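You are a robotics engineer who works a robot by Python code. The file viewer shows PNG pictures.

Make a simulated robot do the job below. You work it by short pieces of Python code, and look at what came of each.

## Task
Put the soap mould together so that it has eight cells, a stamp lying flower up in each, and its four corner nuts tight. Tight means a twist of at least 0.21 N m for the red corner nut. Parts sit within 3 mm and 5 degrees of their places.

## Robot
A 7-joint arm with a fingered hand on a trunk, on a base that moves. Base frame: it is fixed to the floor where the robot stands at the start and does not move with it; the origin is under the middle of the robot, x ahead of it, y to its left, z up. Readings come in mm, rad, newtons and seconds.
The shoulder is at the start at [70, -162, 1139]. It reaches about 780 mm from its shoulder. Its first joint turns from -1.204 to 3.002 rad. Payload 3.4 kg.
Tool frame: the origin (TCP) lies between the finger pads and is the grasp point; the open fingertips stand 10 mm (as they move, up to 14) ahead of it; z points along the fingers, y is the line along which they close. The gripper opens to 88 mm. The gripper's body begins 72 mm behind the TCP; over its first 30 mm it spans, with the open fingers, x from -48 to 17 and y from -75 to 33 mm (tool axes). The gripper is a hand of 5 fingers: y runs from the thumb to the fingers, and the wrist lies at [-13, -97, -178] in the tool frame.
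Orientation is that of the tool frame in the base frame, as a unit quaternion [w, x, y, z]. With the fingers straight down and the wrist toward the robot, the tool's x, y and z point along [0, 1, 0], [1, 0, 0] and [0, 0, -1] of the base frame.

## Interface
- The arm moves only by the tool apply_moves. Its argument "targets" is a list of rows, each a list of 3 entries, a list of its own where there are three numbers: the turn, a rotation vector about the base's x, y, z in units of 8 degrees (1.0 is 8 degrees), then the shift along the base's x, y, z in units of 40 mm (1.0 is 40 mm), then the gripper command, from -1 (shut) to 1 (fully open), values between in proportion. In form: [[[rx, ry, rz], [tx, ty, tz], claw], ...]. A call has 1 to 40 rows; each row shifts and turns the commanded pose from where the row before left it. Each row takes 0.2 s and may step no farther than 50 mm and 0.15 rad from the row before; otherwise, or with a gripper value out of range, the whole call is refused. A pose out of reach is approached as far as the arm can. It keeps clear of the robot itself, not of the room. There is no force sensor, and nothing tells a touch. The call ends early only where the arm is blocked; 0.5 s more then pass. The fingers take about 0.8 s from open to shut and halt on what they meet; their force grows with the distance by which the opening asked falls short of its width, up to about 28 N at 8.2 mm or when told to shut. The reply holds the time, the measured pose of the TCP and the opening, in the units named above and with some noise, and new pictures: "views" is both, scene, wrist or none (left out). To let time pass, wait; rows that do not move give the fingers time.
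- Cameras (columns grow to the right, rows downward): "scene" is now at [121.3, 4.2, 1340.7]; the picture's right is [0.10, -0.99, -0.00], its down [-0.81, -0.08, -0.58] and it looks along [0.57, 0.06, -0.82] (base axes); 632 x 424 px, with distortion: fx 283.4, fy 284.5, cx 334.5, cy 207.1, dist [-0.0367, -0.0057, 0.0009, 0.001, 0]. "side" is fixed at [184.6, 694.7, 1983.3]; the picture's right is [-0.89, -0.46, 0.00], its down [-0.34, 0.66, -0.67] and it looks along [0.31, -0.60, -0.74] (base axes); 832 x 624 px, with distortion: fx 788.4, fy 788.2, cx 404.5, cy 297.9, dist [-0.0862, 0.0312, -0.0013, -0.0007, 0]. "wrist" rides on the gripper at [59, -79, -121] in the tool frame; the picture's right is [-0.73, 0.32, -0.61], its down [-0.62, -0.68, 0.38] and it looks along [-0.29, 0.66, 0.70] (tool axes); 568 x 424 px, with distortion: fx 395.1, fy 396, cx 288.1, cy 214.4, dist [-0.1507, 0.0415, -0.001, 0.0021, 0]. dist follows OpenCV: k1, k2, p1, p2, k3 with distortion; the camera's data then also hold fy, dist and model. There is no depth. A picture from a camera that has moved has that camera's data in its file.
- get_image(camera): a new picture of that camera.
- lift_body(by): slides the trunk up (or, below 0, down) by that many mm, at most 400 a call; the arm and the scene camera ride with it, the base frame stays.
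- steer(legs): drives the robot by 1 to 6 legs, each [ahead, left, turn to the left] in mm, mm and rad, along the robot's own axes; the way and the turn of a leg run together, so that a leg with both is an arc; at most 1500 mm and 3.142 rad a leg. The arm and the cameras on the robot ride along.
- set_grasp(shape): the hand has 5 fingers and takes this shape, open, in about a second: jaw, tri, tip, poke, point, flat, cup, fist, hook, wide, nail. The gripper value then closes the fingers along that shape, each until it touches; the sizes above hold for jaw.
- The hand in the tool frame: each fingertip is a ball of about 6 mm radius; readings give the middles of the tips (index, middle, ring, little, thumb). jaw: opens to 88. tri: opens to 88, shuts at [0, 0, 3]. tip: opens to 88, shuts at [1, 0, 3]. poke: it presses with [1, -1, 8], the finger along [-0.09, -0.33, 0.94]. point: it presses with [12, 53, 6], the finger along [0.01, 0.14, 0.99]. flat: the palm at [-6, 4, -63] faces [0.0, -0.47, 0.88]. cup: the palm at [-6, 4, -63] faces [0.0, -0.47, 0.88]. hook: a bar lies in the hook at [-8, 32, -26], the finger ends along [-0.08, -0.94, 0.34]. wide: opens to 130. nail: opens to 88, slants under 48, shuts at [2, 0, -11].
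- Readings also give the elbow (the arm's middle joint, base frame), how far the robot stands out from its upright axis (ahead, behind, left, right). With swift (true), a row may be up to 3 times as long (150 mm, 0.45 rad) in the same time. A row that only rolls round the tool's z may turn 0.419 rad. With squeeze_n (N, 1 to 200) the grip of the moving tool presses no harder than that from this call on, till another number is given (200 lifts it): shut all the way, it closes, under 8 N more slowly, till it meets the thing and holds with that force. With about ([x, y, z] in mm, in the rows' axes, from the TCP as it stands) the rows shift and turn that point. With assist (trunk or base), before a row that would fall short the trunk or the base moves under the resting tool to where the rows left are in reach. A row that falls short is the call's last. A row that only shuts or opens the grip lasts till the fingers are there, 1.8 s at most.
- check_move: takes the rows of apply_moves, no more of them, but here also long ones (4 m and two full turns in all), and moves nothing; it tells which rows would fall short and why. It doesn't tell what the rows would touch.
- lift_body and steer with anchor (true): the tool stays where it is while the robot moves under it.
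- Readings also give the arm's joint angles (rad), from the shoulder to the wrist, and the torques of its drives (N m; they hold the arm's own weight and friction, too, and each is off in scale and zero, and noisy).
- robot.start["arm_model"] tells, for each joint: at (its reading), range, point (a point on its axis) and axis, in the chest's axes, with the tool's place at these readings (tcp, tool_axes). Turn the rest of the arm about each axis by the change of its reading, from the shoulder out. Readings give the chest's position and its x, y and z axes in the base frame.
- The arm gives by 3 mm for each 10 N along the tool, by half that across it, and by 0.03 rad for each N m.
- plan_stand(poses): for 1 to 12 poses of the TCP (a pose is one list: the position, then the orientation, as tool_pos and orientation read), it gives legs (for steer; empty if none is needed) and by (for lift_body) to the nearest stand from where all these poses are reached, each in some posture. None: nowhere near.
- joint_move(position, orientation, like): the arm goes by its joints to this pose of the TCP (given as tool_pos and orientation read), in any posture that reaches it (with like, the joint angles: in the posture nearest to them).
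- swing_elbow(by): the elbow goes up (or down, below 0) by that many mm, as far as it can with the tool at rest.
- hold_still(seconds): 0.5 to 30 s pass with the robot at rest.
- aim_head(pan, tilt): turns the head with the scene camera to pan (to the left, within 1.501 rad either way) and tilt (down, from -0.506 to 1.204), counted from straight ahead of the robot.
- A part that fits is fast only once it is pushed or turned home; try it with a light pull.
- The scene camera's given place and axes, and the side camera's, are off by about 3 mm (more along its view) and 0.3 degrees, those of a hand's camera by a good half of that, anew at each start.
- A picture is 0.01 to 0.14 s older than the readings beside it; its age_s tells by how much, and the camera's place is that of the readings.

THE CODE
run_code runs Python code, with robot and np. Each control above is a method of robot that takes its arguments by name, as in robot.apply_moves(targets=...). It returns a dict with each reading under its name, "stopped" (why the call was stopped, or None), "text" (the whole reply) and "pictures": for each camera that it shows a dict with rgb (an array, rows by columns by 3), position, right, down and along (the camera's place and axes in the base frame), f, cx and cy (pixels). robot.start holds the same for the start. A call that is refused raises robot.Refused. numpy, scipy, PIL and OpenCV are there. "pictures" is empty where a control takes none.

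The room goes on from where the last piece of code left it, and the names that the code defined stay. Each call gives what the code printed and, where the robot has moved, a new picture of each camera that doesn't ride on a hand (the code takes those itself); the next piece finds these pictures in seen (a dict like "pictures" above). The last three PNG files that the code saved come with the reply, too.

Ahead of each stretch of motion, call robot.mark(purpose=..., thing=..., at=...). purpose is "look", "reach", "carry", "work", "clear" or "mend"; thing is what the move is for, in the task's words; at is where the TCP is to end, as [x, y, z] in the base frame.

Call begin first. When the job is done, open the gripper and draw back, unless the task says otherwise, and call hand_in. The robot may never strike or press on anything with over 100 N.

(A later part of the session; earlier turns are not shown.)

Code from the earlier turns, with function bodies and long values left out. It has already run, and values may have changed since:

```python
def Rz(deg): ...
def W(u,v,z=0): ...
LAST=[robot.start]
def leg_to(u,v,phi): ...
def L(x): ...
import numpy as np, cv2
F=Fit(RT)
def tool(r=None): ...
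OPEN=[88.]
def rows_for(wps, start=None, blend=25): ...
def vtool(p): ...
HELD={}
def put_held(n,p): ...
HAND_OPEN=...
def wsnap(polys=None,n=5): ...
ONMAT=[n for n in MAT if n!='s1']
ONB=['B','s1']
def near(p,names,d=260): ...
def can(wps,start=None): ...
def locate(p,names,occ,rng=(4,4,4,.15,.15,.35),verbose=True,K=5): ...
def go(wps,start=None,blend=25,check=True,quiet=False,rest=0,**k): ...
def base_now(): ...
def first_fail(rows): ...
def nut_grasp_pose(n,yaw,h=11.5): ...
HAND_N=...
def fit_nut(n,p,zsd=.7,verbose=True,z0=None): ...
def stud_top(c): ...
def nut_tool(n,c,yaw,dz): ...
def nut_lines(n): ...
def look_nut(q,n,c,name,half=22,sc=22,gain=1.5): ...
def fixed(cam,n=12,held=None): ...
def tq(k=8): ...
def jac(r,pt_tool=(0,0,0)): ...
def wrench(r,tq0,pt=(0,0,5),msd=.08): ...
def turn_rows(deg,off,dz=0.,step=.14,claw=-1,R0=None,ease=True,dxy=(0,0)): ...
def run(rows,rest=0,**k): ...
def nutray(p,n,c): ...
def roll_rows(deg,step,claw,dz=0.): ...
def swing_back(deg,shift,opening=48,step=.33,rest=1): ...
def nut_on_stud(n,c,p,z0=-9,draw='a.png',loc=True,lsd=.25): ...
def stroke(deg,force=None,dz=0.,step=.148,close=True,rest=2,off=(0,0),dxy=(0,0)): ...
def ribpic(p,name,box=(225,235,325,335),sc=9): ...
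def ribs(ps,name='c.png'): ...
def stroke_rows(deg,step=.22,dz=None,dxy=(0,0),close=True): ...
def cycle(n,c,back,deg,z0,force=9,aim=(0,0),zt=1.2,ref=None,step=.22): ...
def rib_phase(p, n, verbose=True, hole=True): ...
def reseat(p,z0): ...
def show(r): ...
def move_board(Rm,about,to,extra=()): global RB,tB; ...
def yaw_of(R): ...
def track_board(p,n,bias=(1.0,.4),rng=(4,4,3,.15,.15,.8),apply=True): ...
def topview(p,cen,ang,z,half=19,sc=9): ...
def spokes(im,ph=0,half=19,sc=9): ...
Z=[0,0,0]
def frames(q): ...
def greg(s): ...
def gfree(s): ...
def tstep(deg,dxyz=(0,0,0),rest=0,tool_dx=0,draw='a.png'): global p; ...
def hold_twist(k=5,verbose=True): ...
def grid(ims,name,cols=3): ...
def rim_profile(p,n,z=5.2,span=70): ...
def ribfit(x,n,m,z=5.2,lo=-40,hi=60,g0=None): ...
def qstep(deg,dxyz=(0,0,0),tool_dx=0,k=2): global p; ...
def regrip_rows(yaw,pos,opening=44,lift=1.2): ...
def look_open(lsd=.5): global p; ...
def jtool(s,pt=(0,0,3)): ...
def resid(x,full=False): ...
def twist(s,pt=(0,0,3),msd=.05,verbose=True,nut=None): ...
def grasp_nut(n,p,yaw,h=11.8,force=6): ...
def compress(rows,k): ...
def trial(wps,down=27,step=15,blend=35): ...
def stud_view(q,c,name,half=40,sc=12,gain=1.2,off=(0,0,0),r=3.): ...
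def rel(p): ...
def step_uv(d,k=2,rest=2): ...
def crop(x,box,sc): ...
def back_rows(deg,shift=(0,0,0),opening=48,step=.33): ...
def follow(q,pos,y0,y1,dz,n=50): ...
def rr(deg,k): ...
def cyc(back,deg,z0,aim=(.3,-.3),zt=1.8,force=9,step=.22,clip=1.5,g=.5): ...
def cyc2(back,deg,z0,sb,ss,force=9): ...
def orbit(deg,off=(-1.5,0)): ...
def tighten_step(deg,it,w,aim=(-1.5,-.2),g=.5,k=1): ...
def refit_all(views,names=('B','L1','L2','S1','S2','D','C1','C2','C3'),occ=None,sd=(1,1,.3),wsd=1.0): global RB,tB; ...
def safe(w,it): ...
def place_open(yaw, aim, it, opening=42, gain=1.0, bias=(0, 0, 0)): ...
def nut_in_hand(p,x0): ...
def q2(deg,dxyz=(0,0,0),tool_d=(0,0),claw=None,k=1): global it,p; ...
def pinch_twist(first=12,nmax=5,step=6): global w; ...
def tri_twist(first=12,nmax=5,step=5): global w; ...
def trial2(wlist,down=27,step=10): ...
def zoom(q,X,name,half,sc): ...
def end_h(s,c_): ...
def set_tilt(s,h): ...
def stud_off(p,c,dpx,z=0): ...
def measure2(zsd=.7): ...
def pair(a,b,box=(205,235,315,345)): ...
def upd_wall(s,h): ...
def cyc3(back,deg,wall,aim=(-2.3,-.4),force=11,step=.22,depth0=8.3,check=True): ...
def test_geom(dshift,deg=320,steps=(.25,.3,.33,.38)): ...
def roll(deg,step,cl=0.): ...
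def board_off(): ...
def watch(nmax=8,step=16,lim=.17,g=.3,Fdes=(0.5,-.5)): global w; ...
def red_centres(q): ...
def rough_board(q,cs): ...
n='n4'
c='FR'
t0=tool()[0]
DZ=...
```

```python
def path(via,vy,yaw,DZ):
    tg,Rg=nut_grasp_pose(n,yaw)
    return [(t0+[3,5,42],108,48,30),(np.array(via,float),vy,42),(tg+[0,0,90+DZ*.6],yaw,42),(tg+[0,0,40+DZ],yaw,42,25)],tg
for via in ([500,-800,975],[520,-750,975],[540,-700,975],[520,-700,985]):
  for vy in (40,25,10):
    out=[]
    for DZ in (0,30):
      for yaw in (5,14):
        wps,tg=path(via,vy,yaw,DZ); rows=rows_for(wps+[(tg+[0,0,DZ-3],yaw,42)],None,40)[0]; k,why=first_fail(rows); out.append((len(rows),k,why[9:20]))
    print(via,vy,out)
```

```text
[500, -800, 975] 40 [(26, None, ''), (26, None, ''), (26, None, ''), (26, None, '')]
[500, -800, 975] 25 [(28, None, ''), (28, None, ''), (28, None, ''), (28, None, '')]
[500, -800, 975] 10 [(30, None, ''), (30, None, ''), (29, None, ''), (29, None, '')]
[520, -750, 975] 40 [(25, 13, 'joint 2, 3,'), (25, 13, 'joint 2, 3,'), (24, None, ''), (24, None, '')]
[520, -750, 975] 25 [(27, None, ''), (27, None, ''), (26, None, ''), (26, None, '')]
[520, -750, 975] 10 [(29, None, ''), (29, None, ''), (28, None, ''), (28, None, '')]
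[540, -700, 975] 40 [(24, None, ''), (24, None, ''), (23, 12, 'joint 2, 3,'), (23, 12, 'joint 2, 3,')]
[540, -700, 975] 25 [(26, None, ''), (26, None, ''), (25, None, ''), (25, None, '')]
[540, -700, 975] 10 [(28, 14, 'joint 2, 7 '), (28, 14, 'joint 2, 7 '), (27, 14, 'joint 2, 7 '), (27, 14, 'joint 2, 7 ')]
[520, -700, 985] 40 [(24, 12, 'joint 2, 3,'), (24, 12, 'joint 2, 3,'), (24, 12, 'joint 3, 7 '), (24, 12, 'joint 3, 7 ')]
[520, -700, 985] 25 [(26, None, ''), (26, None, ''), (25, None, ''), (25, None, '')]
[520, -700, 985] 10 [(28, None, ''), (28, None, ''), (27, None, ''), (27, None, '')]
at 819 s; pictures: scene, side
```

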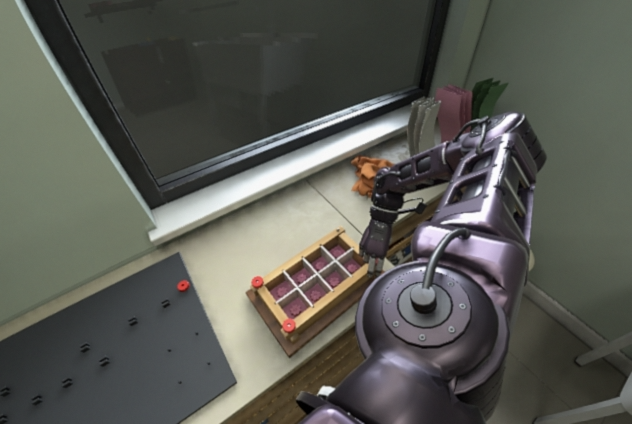

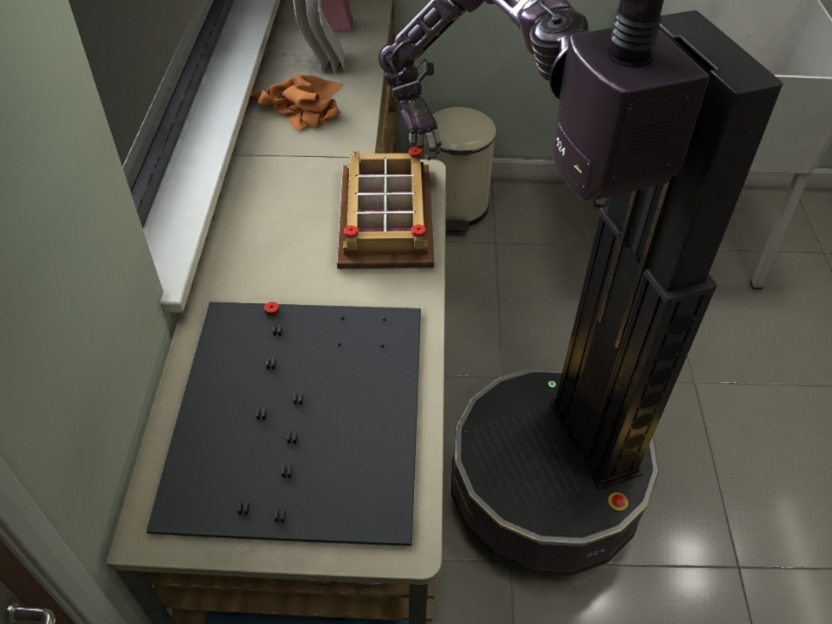

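```python
wps,tg=path([505,-790,975],32,14,0)
robot.mark(purpose='reach',thing='corner nut',at=L(W(*tg)))
r=go(wps,blend=40,rest=2); print('out of reach' in r['text'])
p=wsnap(HAND_OPEN); nm=near(p,ONMAT,450); locate(p,nm,nm,K=3,rng=(4,4,2,.1,.1,.2)); a0=F.pose(n)[1]
F.solve([(p,[n],nm)],[n+'.u',n+'.v'],rads=(2,1.5),verbose=False,step=2); print(n,'refit',F.pose(n)[1]-a0,'tool off',vtool(p)[0]-tg)
F.draw(p,nm,'c.png',occ=nm,gain=1.3,sc=1.8)
```

```text
t 826.1 stop None tcp(uv) [ 759.09 -448.12  879.7 ] rpy [-0.16 -0.2  14.23] gap 42.2 base [ 119.33 -516.82] 20.62 chest z 1294.3
   q [0.737, 0.386, -0.794, 1.136, 0.34, -0.998, 0.696] tq [11.41, 1.36, 2.81, 4.2, -0.31, 0.28, 0.07] elbow [ 476.26 -659.62 1088.7 ]
False
locate [55, 55, 46] n=126 med 0.09 inl 0.92 [ 0.51  0.97 -0.92  0.03 -0.04  0.02] sd [0.24 0.31 0.48]
n4 refit [0.12 0.08 0.  ] tool off [-0.13  1.33 40.49]
at 827 s; pictures: scene, side, c.png
```

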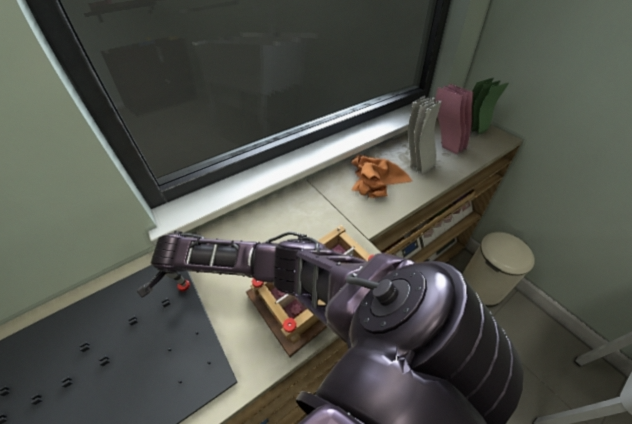

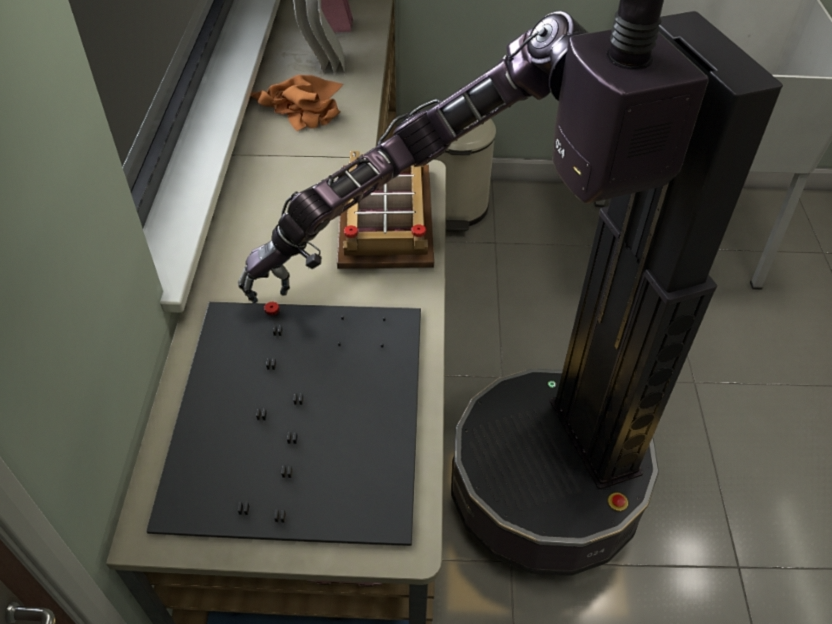

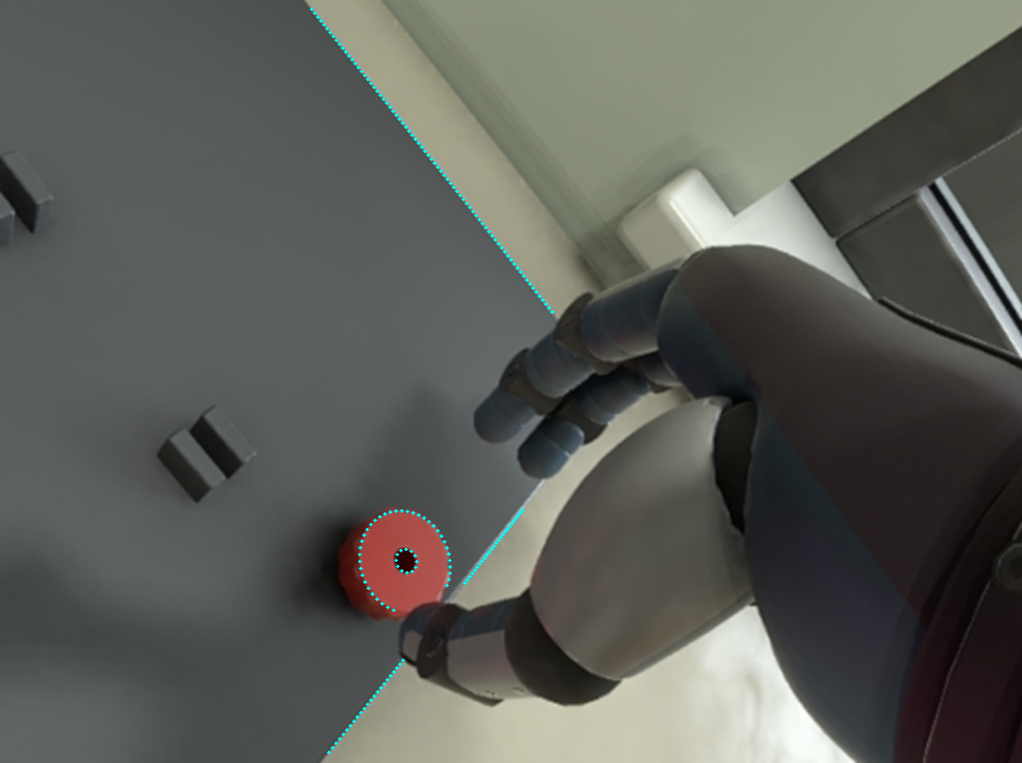

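```python
robot.mark(purpose='reach',thing='corner nut',at=L(W(*tg)))
q,p=grasp_nut(n,p,14)
z_grip=HELD[n][1][2]; fit_nut(n,p,z0=z_grip); print(z_grip, LAST[0]['finger_gap'], LAST[0]['fingertips'])
F.draw(p,['mat',n],'a.png',occ=['mat',n],gain=1.2,sc=1.8)
```

```text
t 828.4 stop None tcp(uv) [ 759.34 -450.89  837.6 ] rpy [-0.31  0.11 14.23] gap 42.1 base [ 119.33 -516.82] 20.62 chest z 1294.3
   q [0.724, 0.326, -0.803, 0.953, 0.314, -0.853, 0.677] tq [10.61, 1.28, 2.06, 3.46, -0.3, 0.16, 0.03] elbow [ 471.08 -644.05 1083.  ]
   before closing: nut in tool [ 0.01 -0.44 10.24] reading z 10.100000000000023
t 830.0 stop None tcp(uv) [ 759.56 -450.88  837.7 ] rpy [-0.31  0.11 14.23] gap 21.4 base [ 119.33 -516.82] 20.62 chest z 1294.3
   q [0.724, 0.326, -0.803, 0.953, 0.314, -0.853, 0.677] tq [10.26, 0.79, 1.88, 2.86, -0.1, 0.11, -0.02] elbow [ 471.08 -644.05 1083.  ]
   tips [[8.3, 15.4, 3.0], [-7.7, 14.3, 3.0]] [0.2, -19.1, 2.0]
nut [41, 41, 41, 41, 41] n=62 med 0.17 bottom in tool [ 0.35 -2.28 10.67] axis tilt [-0.66  0.83] sd [0.54 0.25 0.58 0.7  0.51]
10.242844459534888 21.4 [[8.3, 15.4, 3.0], [-7.7, 14.3, 3.0], [-20.9, -5.3, -47.9], [-29.7, -7.1, -53.1], [0.2, -19.1, 2.0]]
at 830 s; pictures: scene, side, a.png
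```

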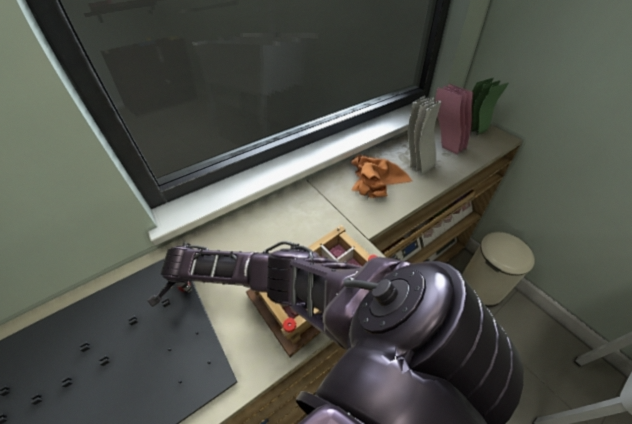

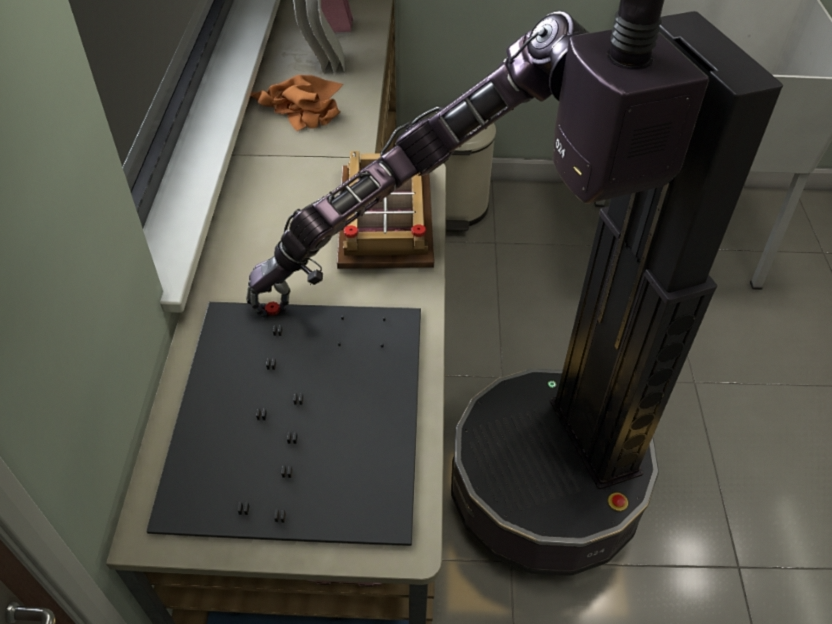

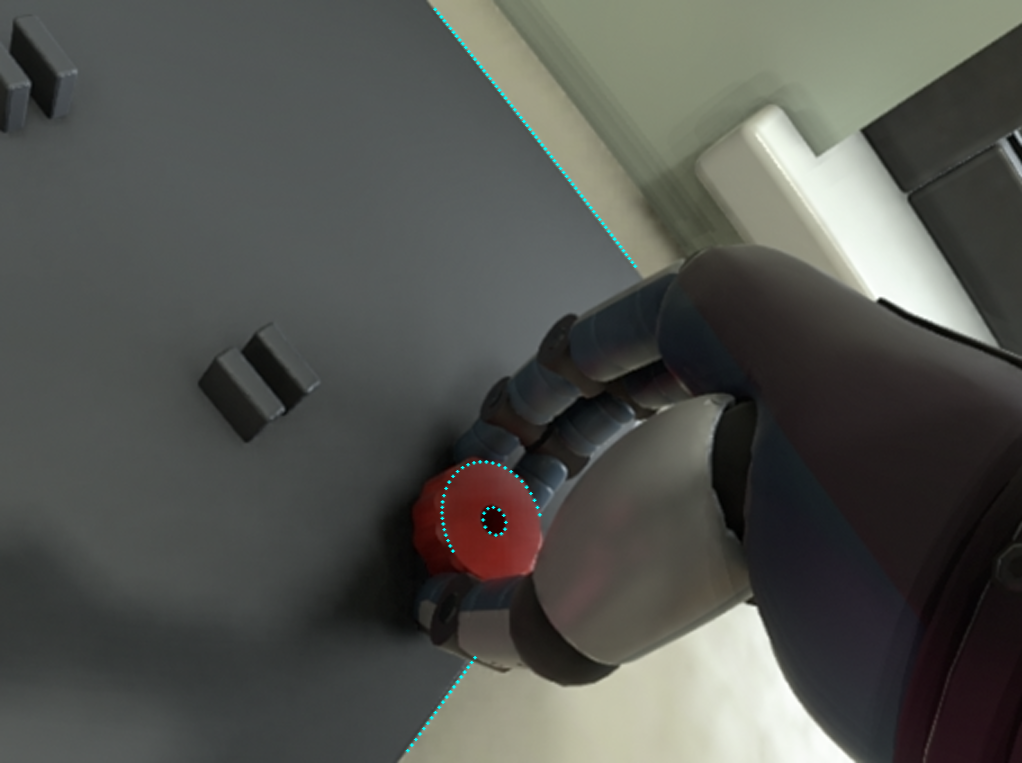

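```python
z_grip=10.45
BT=np.array([138.,-780.]); PH=55.
b,phi=base_now(); S=stud_top(c)
def equiv(X):  # where X (table, at the new stand) lies for the present stand
    X=np.array(X,float); return np.r_[b+(Rz(phi-PH)@np.r_[X[:2]-BT,0])[:2],X[2]]
E=equiv(S); print(E); t0=tool()[0]
for via,vy,ye in (([560,-700,990],14,40),([520,-760,990],20,60),([560,-700,990],0,30),([600,-660,985],14,20)):
    w1=[(t0+[0,0,50],14,None,25),(t0+[-40,-40,115],14,None),(np.array(via,float),vy,None),(E+[0,0,85],ye,None)]
    w2=[(E+[0,0,55],135,None),(E+[0,0,30],228,None)]
    r1=rows_for(w1,None,40)[0]; print(via,vy,ye,len(r1),first_fail(r1),trial2(w1+w2,down=28,step=15))
```

```text
[ 475.41 -862.58  899.02]
[560, -700, 990] 14 40 17 (None, '') (15, 255, '(row 33: joint 1, 5 at its end (1 is at the shoulder); short')
[520, -760, 990] 20 60 19 (None, '') (15, 255, '(row 33: joint 1, 5 at its end (1 is at the shoulder); short')
[560, -700, 990] 0 30 17 (None, '') (15, 255, '(row 33: joint 1, 5 at its end (1 is at the shoulder); short')
[600, -660, 985] 14 20 17 (None, '') (16, 255, '(row 34: joint 1, 5 at its end (1 is at the shoulder); short')
at 830 s; pictures: scene, side
```

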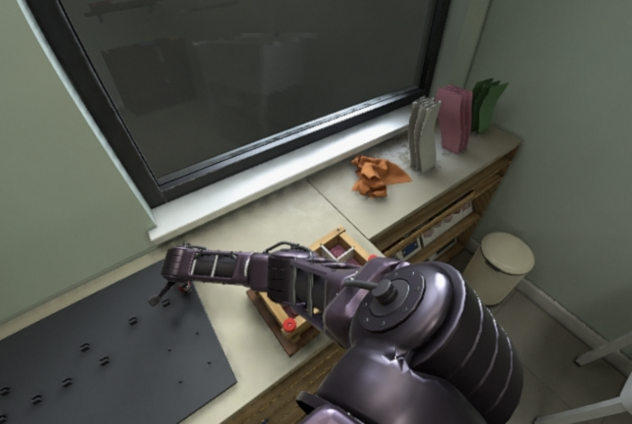

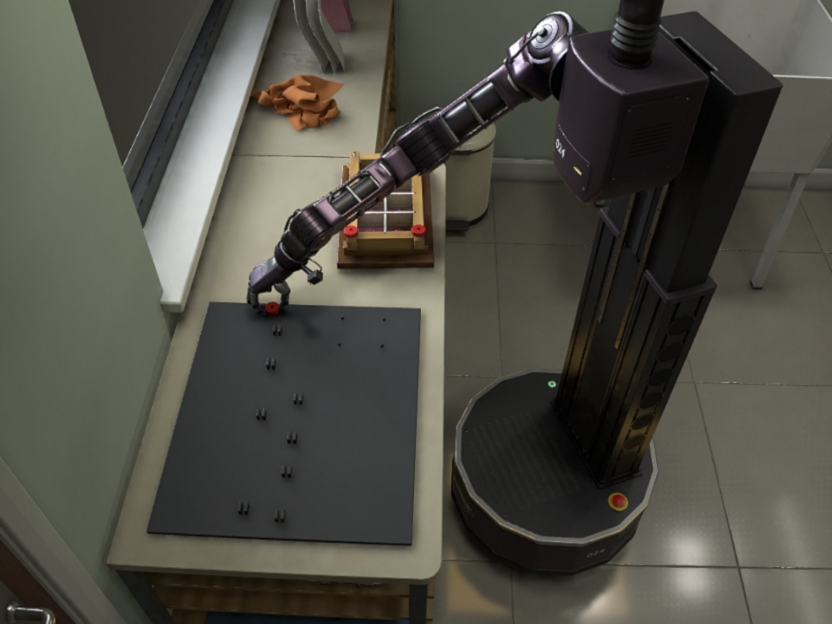

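```python
robot.mark(purpose='carry',thing='corner nut',at=L(W(*(S+[0,0,z_grip]))))
w1=[(t0+[0,0,50],14,None,25),(t0+[-40,-40,115],14,None),(np.array([520,-760,990.]),20,None),(E+[0,0,85],60,None)]
OPEN[0]=0
r=go(w1,blend=40); print('out of reach' in r['text'], r['finger_gap'])
assert not r['stopped'] and 'out of reach' not in r['text'] and r['finger_gap']>17
leg=leg_to(BT[0],BT[1],PH); print(leg)
r=robot.steer(legs=[leg]); show(r); print(r['text'][:200]); print(base_now())
```

```text
t 834.9 stop None tcp(uv) [ 476.18 -860.89  986.2 ] rpy [ 0.1   0.23 59.97] gap 20.5 base [ 119.33 -516.82] 20.62 chest z 1295.9
   q [1.037, 2.039, -1.826, 1.881, -0.571, 0.593, 1.484] tq [-1.12, 3.96, 3.42, 0.18, 0.33, 0.03, 0.05] elbow [ 245.83 -948.33 1346.3 ]
False 20.5
[-148.81558696789622, -222.68822745328103, 0.6000087308474578]
t 837.3 stop None tcp(uv) [ 628.   -869.17  985.2 ] rpy [ 0.25  0.05 93.97] gap 19.5 base [ 135.17 -780.99] 54.71 chest z 1294.3
   q [1.038, 2.037, -1.826, 1.878, -0.569, 0.593, 1.482] tq [-0.91, 4.21, 3.36, 0.32, 0.3, 0.03, 0.08] elbow [  485.58 -1073.01  1348.3 ]
time: 837.3
tool_pos: [937.4, -520.7, 985.2]
orientation: [-0.002, -0.251, 0.968, -0.001]
finger_gap: 19.5
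shape: tri
fingertips: [[7.4, 14.4, 4.1], [-7.9, 14.1, 4.0], [-21.3, -2.7, -54.8], [-30.4, -4
(array([ 135.17, -780.99]), np.float64(54.71302086172367))
at 837 s; pictures: scene, side
```

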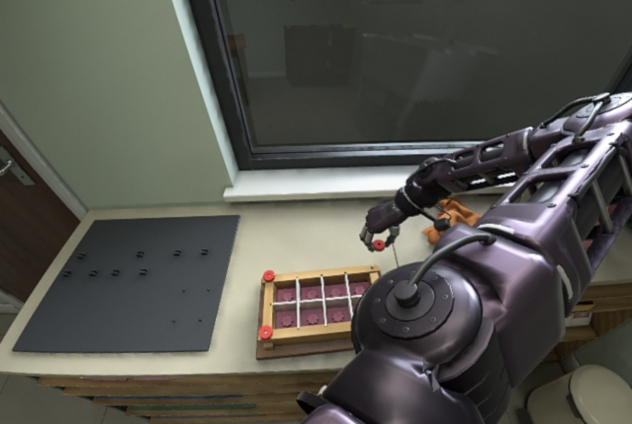

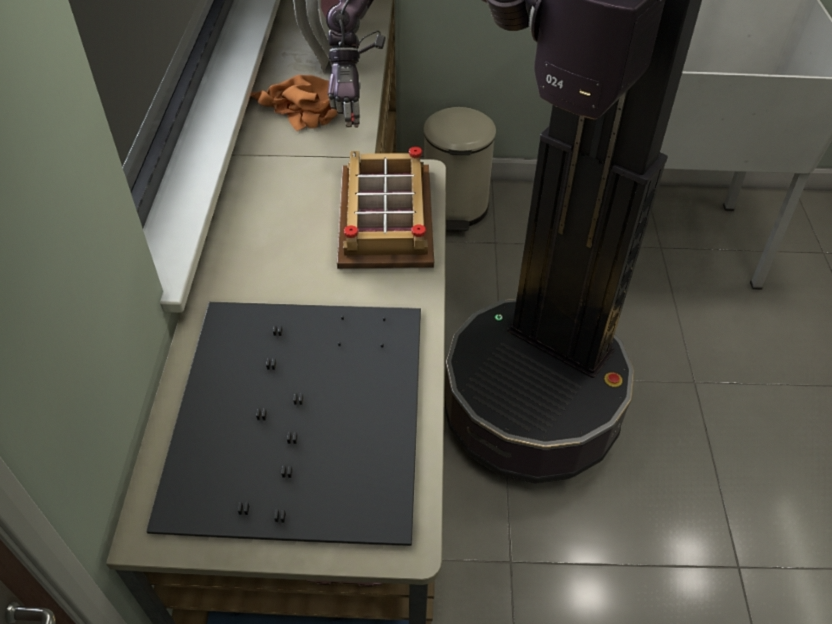

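```python
p=wsnap(HAND_N); fit_nut(n,p,z0=z_grip); occ=ONB+[n]; locate(p,ONB,occ,rng=(10,10,4,.15,.15,.6),K=9); put_held(n,p); print('vtool',vtool(p)[0],'reading',tool()[0],yaw_of(vtool(p)[1]),yaw_of(tool()[1]))
F.draw(p,occ,'a.png',occ=occ,gain=1.15)
for ye in (245,255,262,268):
    for dzt in (0,-15,15):
        tt,RR=nut_tool(n,c,ye,19); tt=tt-(vtool(p)[0]-tool()[0])+[0,0,dzt]
        print(ye,'trunk',-dzt,trial2([(tt+[0,0,25],(94+ye)/2,None),(tt,ye,None)],down=27,step=12))
```

```text
nut [43, 43, 43, 43, 18] n=59 med 0.15 bottom in tool [-0.7  -1.38 10.71] axis tilt [-0.58  2.03] sd [0.33 0.5  0.58 0.73 0.49]
locate [487, 487, 487, 486, 486, 430, 388, 365, 205] n=1349 med 0.29 inl 0.76 [-0.53  0.64  1.48 -0.23 -0.04  0.02] sd [0.25 0.09 0.15]
vtool [ 627.23 -869.27  987.17] reading [ 628.   -869.17  985.2 ] 93.9126168070124 93.9731351948598
245 trunk 0 (9, 0, '(row 10: joint 1 at its end (1 is at the shoulder); short by')
245 trunk 15 (9, 312, '(row 36: joint 6, 7 at its end (1 is at the shoulder); short')
245 trunk -15 (9, 240, '(row 30: joint 1, 5 at its end (1 is at the shoulder); short')
255 trunk 0 (9, 0, '(row 10: joint 1 at its end (1 is at the shoulder); short by')
255 trunk 15 (9, 324, '(row 37: joint 6, 7 at its end (1 is at the shoulder); short')
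255 trunk -15 (9, 252, '(row 31: joint 1, 5 at its end (1 is at the shoulder); short')
262 trunk 0 (9, 12, '(row 11: joint 1 at its end (1 is at the shoulder); short by')
262 trunk 15 (9, -12, '(row 9: joint 1 at its end (1 is at the shoulder); short by ')
262 trunk -15 (9, 252, '(row 31: joint 1, 5 at its end (1 is at the shoulder); short')
268 trunk 0 (9, 24, '(row 12: joint 1 at its end (1 is at the shoulder); short by')
268 trunk 15 (9, -12, '(row 9: joint 1 at its end (1 is at the shoulder); short by ')
268 trunk -15 (9, 264, '(row 32: joint 1, 5 at its end (1 is at the shoulder); short')
at 837 s; pictures: scene, side, a.png
```

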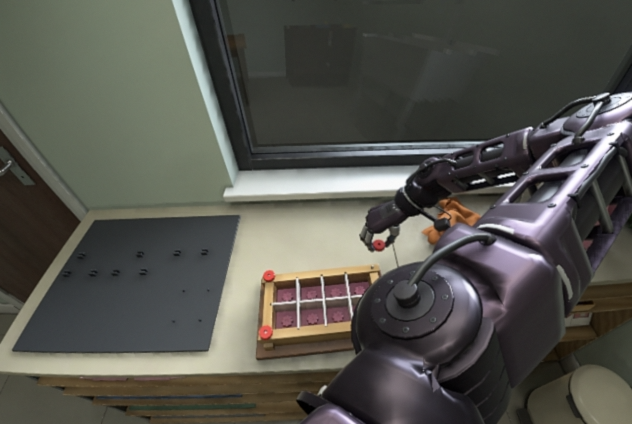

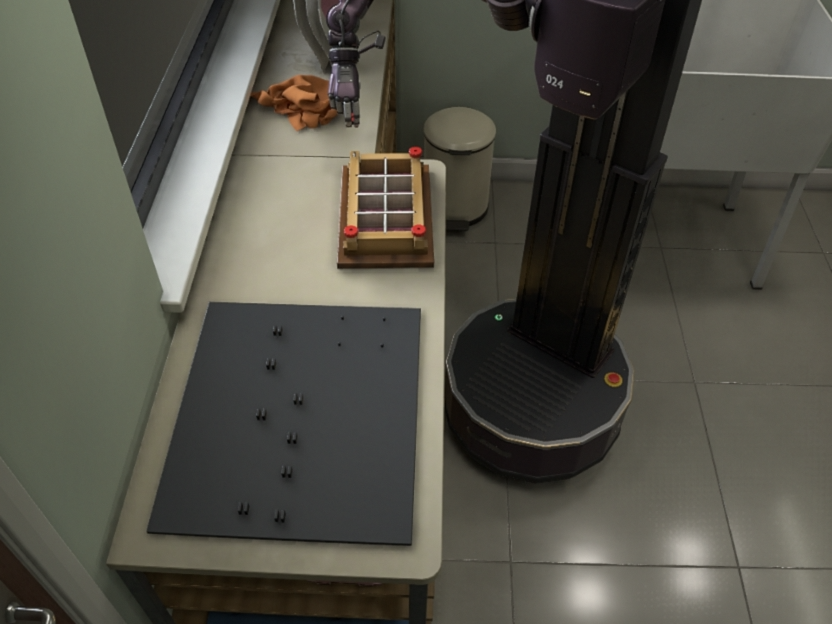

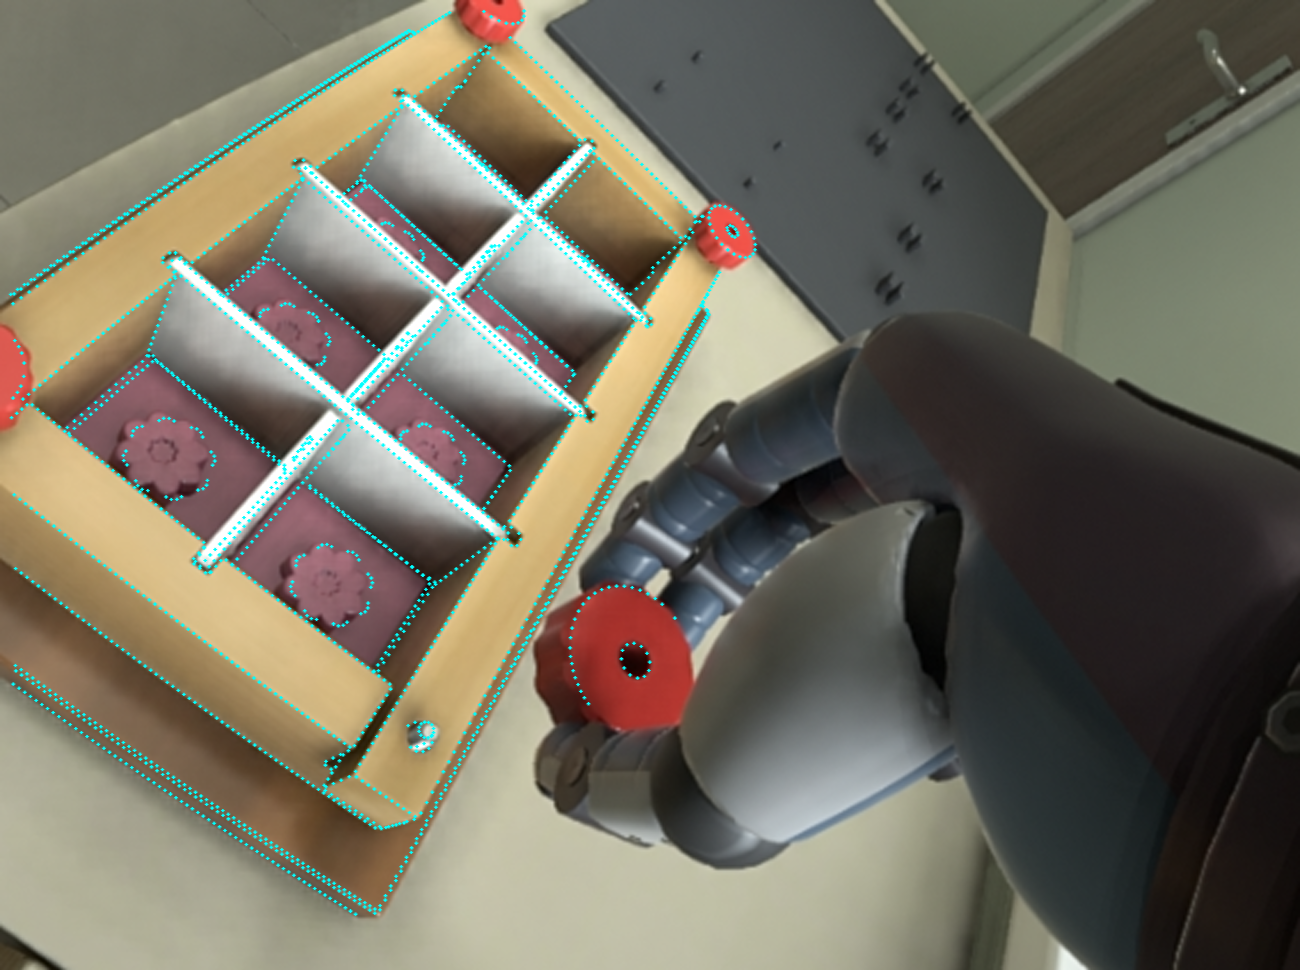

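```python
BIAS=vtool(p)[0]-tool()[0]
def approach(ye,dzt,mode):
    tt,RR=nut_tool(n,c,ye,19); tt=tt-BIAS*[1,1,0]+[0,0,dzt]
    return [[(tt+[0,0,25],(94+ye)/2,None),(tt,ye,None)],[(tt+[0,0,12],130,None,25),(tt+[0,0,6],200,None),(tt,ye,None)],[(tt+[0,0,3],115,None,25),(tt+[0,0,1],190,None),(tt,ye,None)]][mode]
for mode in (0,1,2):
  for dzt in (0,-8,-15):
    out=[]
    for ye in (235,245,255,262):
        rows=rows_for(approach(ye,dzt,mode),None,20)[0]; k,why=first_fail(rows+[[Z,[0,0,-13/40],-1],[Z,[0,0,-14/40],-1]])
        if k: out.append('A%d/%d'%(k,len(rows))); continue
        pre=rows+[[Z,[0,0,-27/40],-1]]; m=40-len(pre); st=min(24,330/m); k,why=first_fail(pre+[[[0,0,-st/8],Z,-1]]*m)
        out.append('>=%d'%(m*st) if k is None else '%d %s'%((k-1-len(pre))*st,why[9:20]))
    print(mode,'trunk',-dzt,out)
```

```text
0 trunk 0 ['225 joint 1, 5 ', '232 joint 1, 5 ', '247 joint 1, 5 ', '242 joint 5 at ']
0 trunk 8 ['A22/20', 'A24/22', 'A25/23', 'A26/24']
0 trunk 15 ['295 joint 6, 7 ', '310 joint 6, 7 ', 'A25/23', 'A26/24']
1 trunk 0 ['225 joint 1, 5 ', '232 joint 1, 5 ', '247 joint 1, 5 ', '242 joint 1, 5 ']
1 trunk 8 ['A22/20', 'A24/22', 'A25/23', 'A26/24']
1 trunk 15 ['295 joint 6, 7 ', '310 joint 6, 7 ', 'A25/23', 'A26/24']
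2 trunk 0 ['225 joint 1, 5 ', '232 joint 1, 5 ', '247 joint 1, 5 ', '22 joint 1 at ']
2 trunk 8 ['A22/20', 'A24/22', 'A25/23', 'A26/24']
2 trunk 15 ['295 joint 6, 7 ', '310 joint 6, 7 ', 'A25/23', 'A26/24']
at 837 s; pictures: scene, side
```

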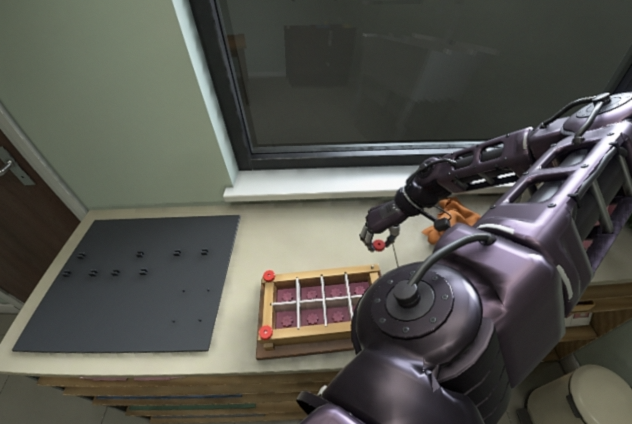

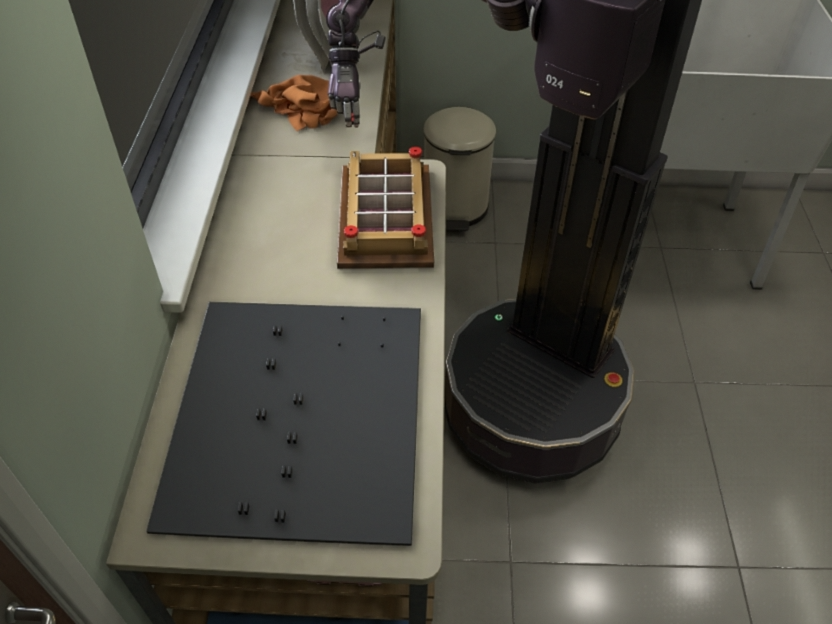

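```python
rows=rows_for(approach(245,-8,0),None,20)[0]+[[Z,[0,0,-13/40],-1],[Z,[0,0,-14/40],-1]]
print(robot.check_move(targets=rows)['text'][:900])
rows=rows_for(approach(245,0,0),None,20)[0]+[[Z,[0,0,-13/40],-1],[Z,[0,0,-14/40],-1]]
ck=robot.check_move(targets=rows); print(ck['text'][:900]); print([k for k in ck.keys()])
am=robot.start['arm_model']; print({k:(v if k!='joints' else [(j['range'],j['axis']) for j in v]) for k,v in am.items()} if isinstance(am,dict) else am)
```

```text
would fall short: row 24 (row 24: joint 1 at its end (1 is at the shoulder); short by 7.0 mm and 0.0 rad; another posture of the arm reaches the last pose; with assist the robot looks for a place from which the rows are in reach)
fingertips at the last pose, as now bent (base frame): [[943.0, -532.0, 891.0], [928.0, -531.0, 891.0], [915.0, -514.0, 950.0], [905.0, -512.0, 954.0], [935.0, -498.0, 893.0]]
every row is in reach
fingertips at the last pose, as now bent (base frame): [[943.0, -532.0, 899.0], [928.0, -531.0, 899.0], [915.0, -514.0, 958.0], [905.0, -512.0, 962.0], [935.0, -498.0, 901.0]]
['stopped', 'text', 'every row is in reach', 'fingertips at the last pose, as now bent (base frame)', 'pictures']
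{'at': [0.90408, 2.0944, -0.71698, 2.01236, 1.91114, -1.01247, 0.08604], 'range': [[-1.15192, 2.96706], [-0.40143, 2.56563], [-2.56563, 2.56563], [0.03491, 2.51327], [-2.86234, 2.86234], [-1.41372, 1.41372], [-3.00197, 3.00197]], 'point': [[70.5, -92.3, 0.2], [70.5, -158.9, 0.4], [34.1, -239.1, 29.2], [-24.8, -435.6, 103.4], [59.2, -455.8, 121.5], [235.6, -442.8, 136.5], [268.7, -442.9, 92.6]], 'axis': [[0.0, -1.0, 0.0024], [-0.6188, -0.0019, -0.7856], [-0.3928, -0.8653, 0.3114], [-0.1062, 0.3791, 0.9192], [0.9937, 0.0732, 0.0846], [0.0687, -0.9961, 0.0556], [0.6014, -0.0031, -0.7989]], 'slides': [False, False, False, False, False, False, False], 'tcp': [332.4, -430.9, -41.4], 'tool_axes': [[0.0, 1.0, -0.0039], [1.0, 0.0, -0.0005], [-0.0005, -0.0039, -1.0]]}
at 837 s; pictures: scene, side
```

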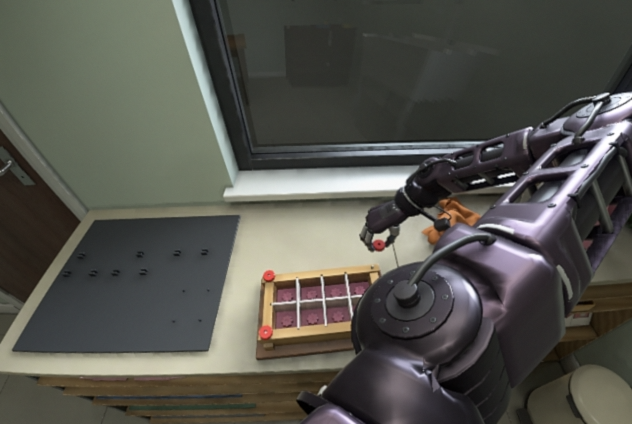

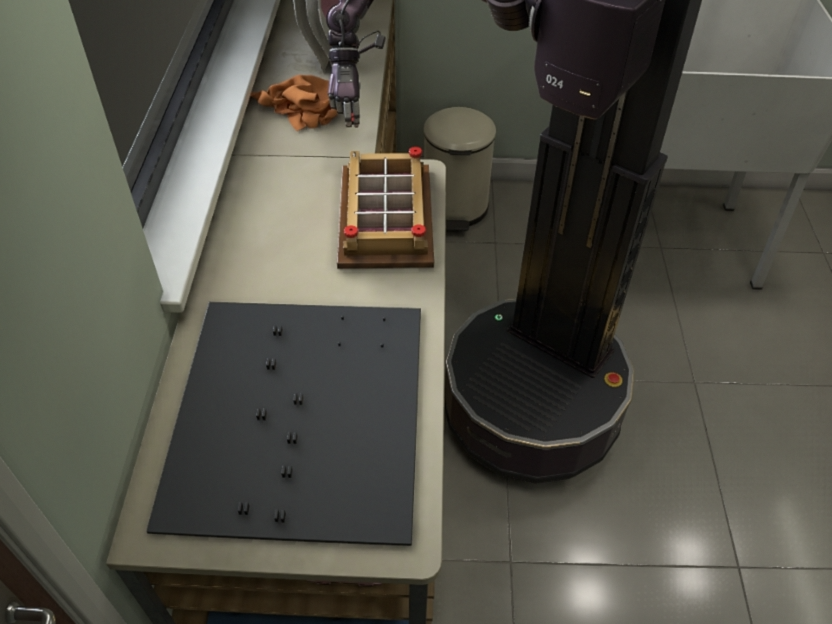

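```python
tt,RR=nut_tool(n,c,215,19); tt=tt-BIAS*[1,1,0]
robot.mark(purpose='carry',thing='corner nut',at=L(W(*(S+[0,0,z_grip-8.3]))))
OPEN[0]=0
r=go([(tt+[0,0,14],140,None,25),(tt+[0,0,2],215,None)],blend=20,rest=2); print('out of reach' in r['text'])
for ye in (215,230,245,255,262):
    out=[]
    for dzt in (5,0,-5,-10,-15):
        t_,R_=nut_tool(n,c,ye,19); t_=t_-BIAS*[1,1,0]+[0,0,dzt]
        rows=rows_for([(t_,ye,None)],None,20)[0]+[[Z,[0,0,-13/40],-1],[Z,[0,0,-14/40],-1]]
        m=40-len(rows); k,why=first_fail(rows+[[[0,0,-11.5/8],Z,-1]]*m)
        out.append('>=%d'%(m*11.5) if k is None else '%d %s'%((k-1-len(rows))*11.5,why[14:20]))
    print(ye,out)
```

```text
t 843.9 stop None tcp(uv) [ 626.22 -864.48  931.8 ] rpy [  -0.39    0.13 -145.26] gap 19.5 base [ 135.17 -780.99] 54.71 chest z 1292.3
   q [-0.925, 1.96, -0.134, 1.672, -0.97, 1.098, 0.222] tq [5.94, 4.52, 1.75, -0.72, 0.06, 0.38, 0.01] elbow [ 610.36 -896.47 1336.4 ]
False
215 ['207  1, 5 ', '0 1 at i', '-11 1 at i', '-11 1 at i', '-11 1 at i']
230 ['230  1, 5 ', '0 1 at i', '-11 1 at i', '-11 1 at i', '-11 1 at i']
245 ['241  1, 5 ', '0 1 at i', '-11 1 at i', '-11 1 at i', '-11 1 at i']
255 ['253  1, 5 ', '0  1 at ', '-11 1 at i', '-11 1 at i', '-11 1 at i']
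262 ['253  1, 5 ', '23  1 at ', '-11  1 at ', '-11  1 at ', '-11  1 at ']
at 844 s; pictures: scene, side
```

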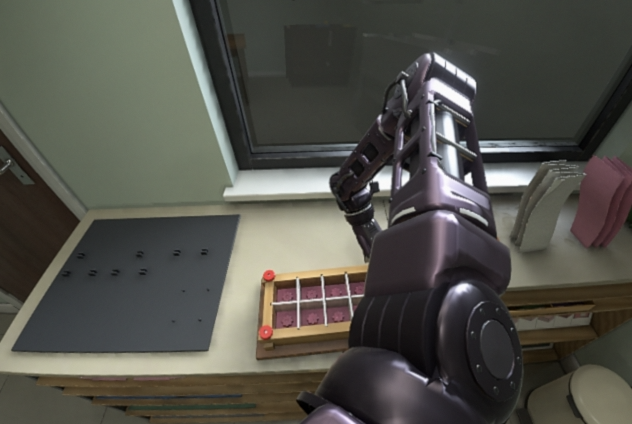

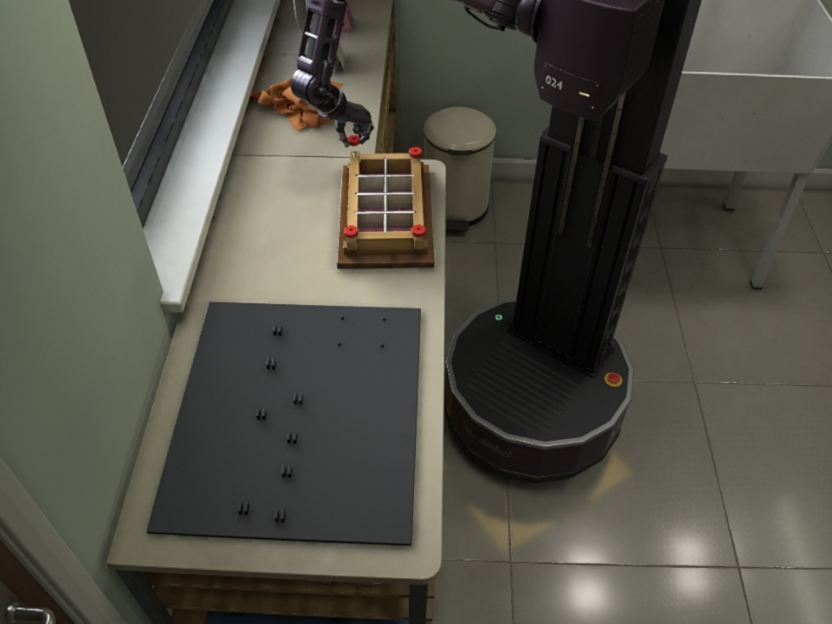

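```python
for dzt in (10,20,30,45,60,80):
    out=[]
    for ye in (240,262,280,300):
        t_,R_=nut_tool(n,c,ye,19); t_=t_-BIAS*[1,1,0]+[0,0,dzt]
        rows=[[Z,[0,0,dzt/40],-1]]+roll(ye-215,.3,-1)+[[Z,[0,0,-30/40],-1]]
        m=40-len(rows); k,why=first_fail(rows+[[[0,0,-11.5/8],Z,-1]]*m)
        out.append('>=%d'%(m*11.5) if k is None else 'to %d %s'%(ye-(k-1-len(rows))*11.5,why[14:20]))
    print('trunk',-dzt,out)
```

```text
trunk -10 ['to 10  1, 5 ', 'to 9  1, 5 ', 'to 4  1, 5 ', 'to 1  1, 5 ']
trunk -20 ['to 10  1, 5 ', 'to 9  1, 5 ', 'to 4  1, 5 ', 'to 1  1, 5 ']
trunk -30 ['to -1  1, 5 ', 'to 9  1, 5 ', 'to 4  1, 5 ', 'to 1  1, 5 ']
trunk -45 ['to -1  1, 5 ', 'to -2  1, 5 ', 'to 4  1, 5 ', 'to 1  1, 5 ']
trunk -60 ['to -70  6, 7 ', 'to -71  6, 7 ', 'to -65  6, 7 ', 'to -68  6, 7 ']
trunk -80 ['to -70  6, 7 ', 'to -71  6, 7 ', 'to -65  6, 7 ', 'to -68  6, 7 ']
at 844 s; pictures: scene, side
```

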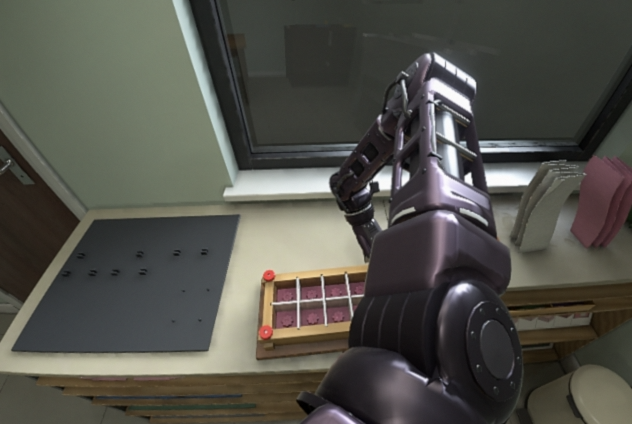

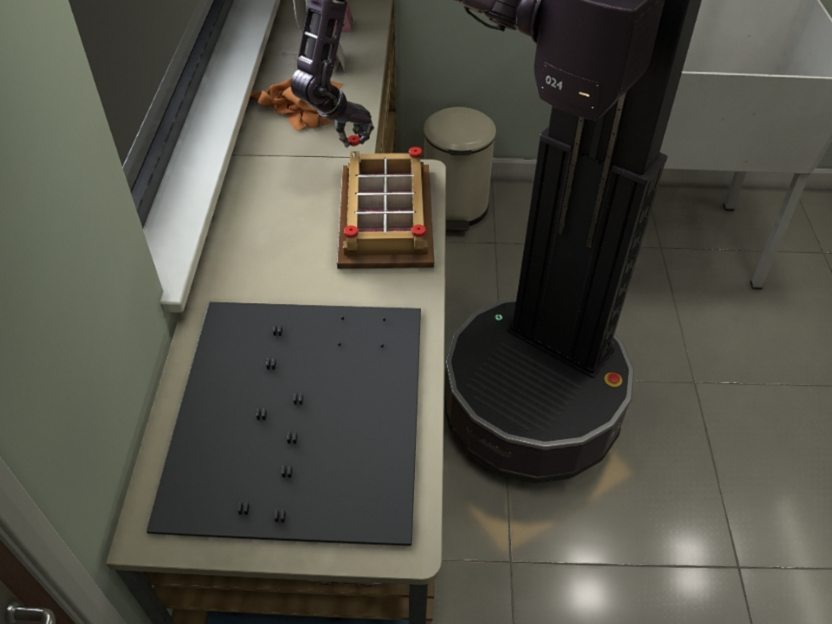

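```python
for dzt,lo in ((30,20),(45,20),(60,20),(60,-50),(70,-50),(80,-50),(95,-50)):
    out=[]
    for st in (.3,.33,.36,.4):
        rows=[[Z,[0,0,(dzt-32)/40],-1]]+roll(lo-215,.3,-1)+roll(300-lo,st,-1)
        k,why=first_fail(rows[:40]); out.append((len(rows),k,why[14:22]))
    print('trunk',-dzt,lo,out)
```

```text
trunk -30 20 [(30, None, ''), (28, None, ''), (27, None, ''), (26, None, '')]
trunk -45 20 [(30, None, ''), (28, None, ''), (27, None, ''), (26, None, '')]
trunk -60 20 [(30, None, ''), (28, None, ''), (27, None, ''), (26, None, '')]
trunk -60 -50 [(38, 24, ' 7 at it'), (36, 24, ' 7 at it'), (34, 23, ' 7 at it'), (33, 23, ' 7 at it')]
trunk -70 -50 [(38, 24, ' 7 at it'), (36, 24, ' 7 at it'), (34, 23, ' 7 at it'), (33, 23, ' 7 at it')]
trunk -80 -50 [(38, None, ''), (36, 24, ' 7 at it'), (34, None, ''), (33, 23, ' 7 at it')]
trunk -95 -50 [(38, None, ''), (36, None, ''), (34, None, ''), (33, None, '')]
at 844 s; pictures: scene, side
```

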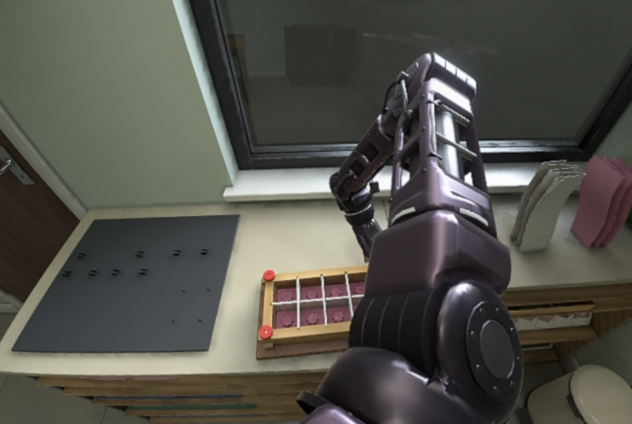

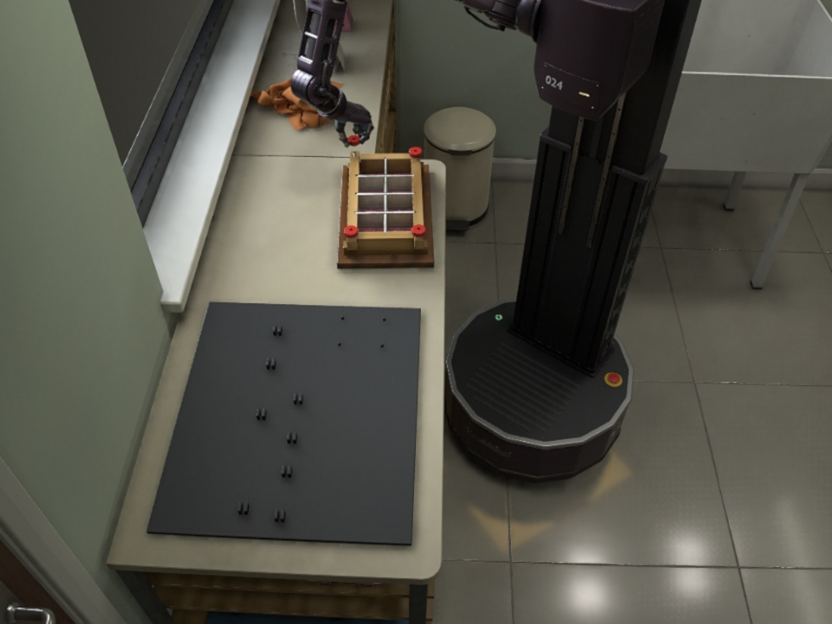

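```python
for dzt in (90,100,110,125,140):
    out=[]
    for st in (.3,.35,.4):
        rows=[[Z,[0,0,(dzt-32)/40],-1]]+roll(-55-215,st,-1)+roll(355,st,-1)
        k,why=first_fail(rows[:40]); out.append((k,why[14:20]))
    for st in (.18,.22,.26):
        rows=[[Z,[0,0,(dzt-32)/40],-1]]+roll(85,.4,-1)+roll(-355,st,-1)
        k,why=first_fail(rows[:40]); out.append((k,why[14:20]))
    rows=[[Z,[0,0,(dzt-32)/40],-1]]+roll(195,.1,-1); k,why=first_fail(rows[:40]); out.append('ccw to %s'%(None if k is None else 215+(k-2)*195/35))
    print('trunk',-dzt,out)
```

```text
trunk -90 [(None, ''), (None, ''), (19, ' 7 at '), (None, ''), (None, ''), (None, ''), 'ccw to None']
trunk -100 [(None, ''), (None, ''), (None, ''), (None, ''), (None, ''), (None, ''), 'ccw to None']
trunk -110 [(None, ''), (None, ''), (None, ''), (None, ''), (None, ''), (None, ''), 'ccw to None']
trunk -125 [(None, ''), (None, ''), (None, ''), (None, ''), (None, ''), (None, ''), 'ccw to None']
trunk -140 [(15, ' 4 at '), (None, ''), (12, ' 4 at '), (None, ''), (None, ''), (27, ' 4 at '), 'ccw to 343.1428571428571']
at 844 s; pictures: scene, side
```

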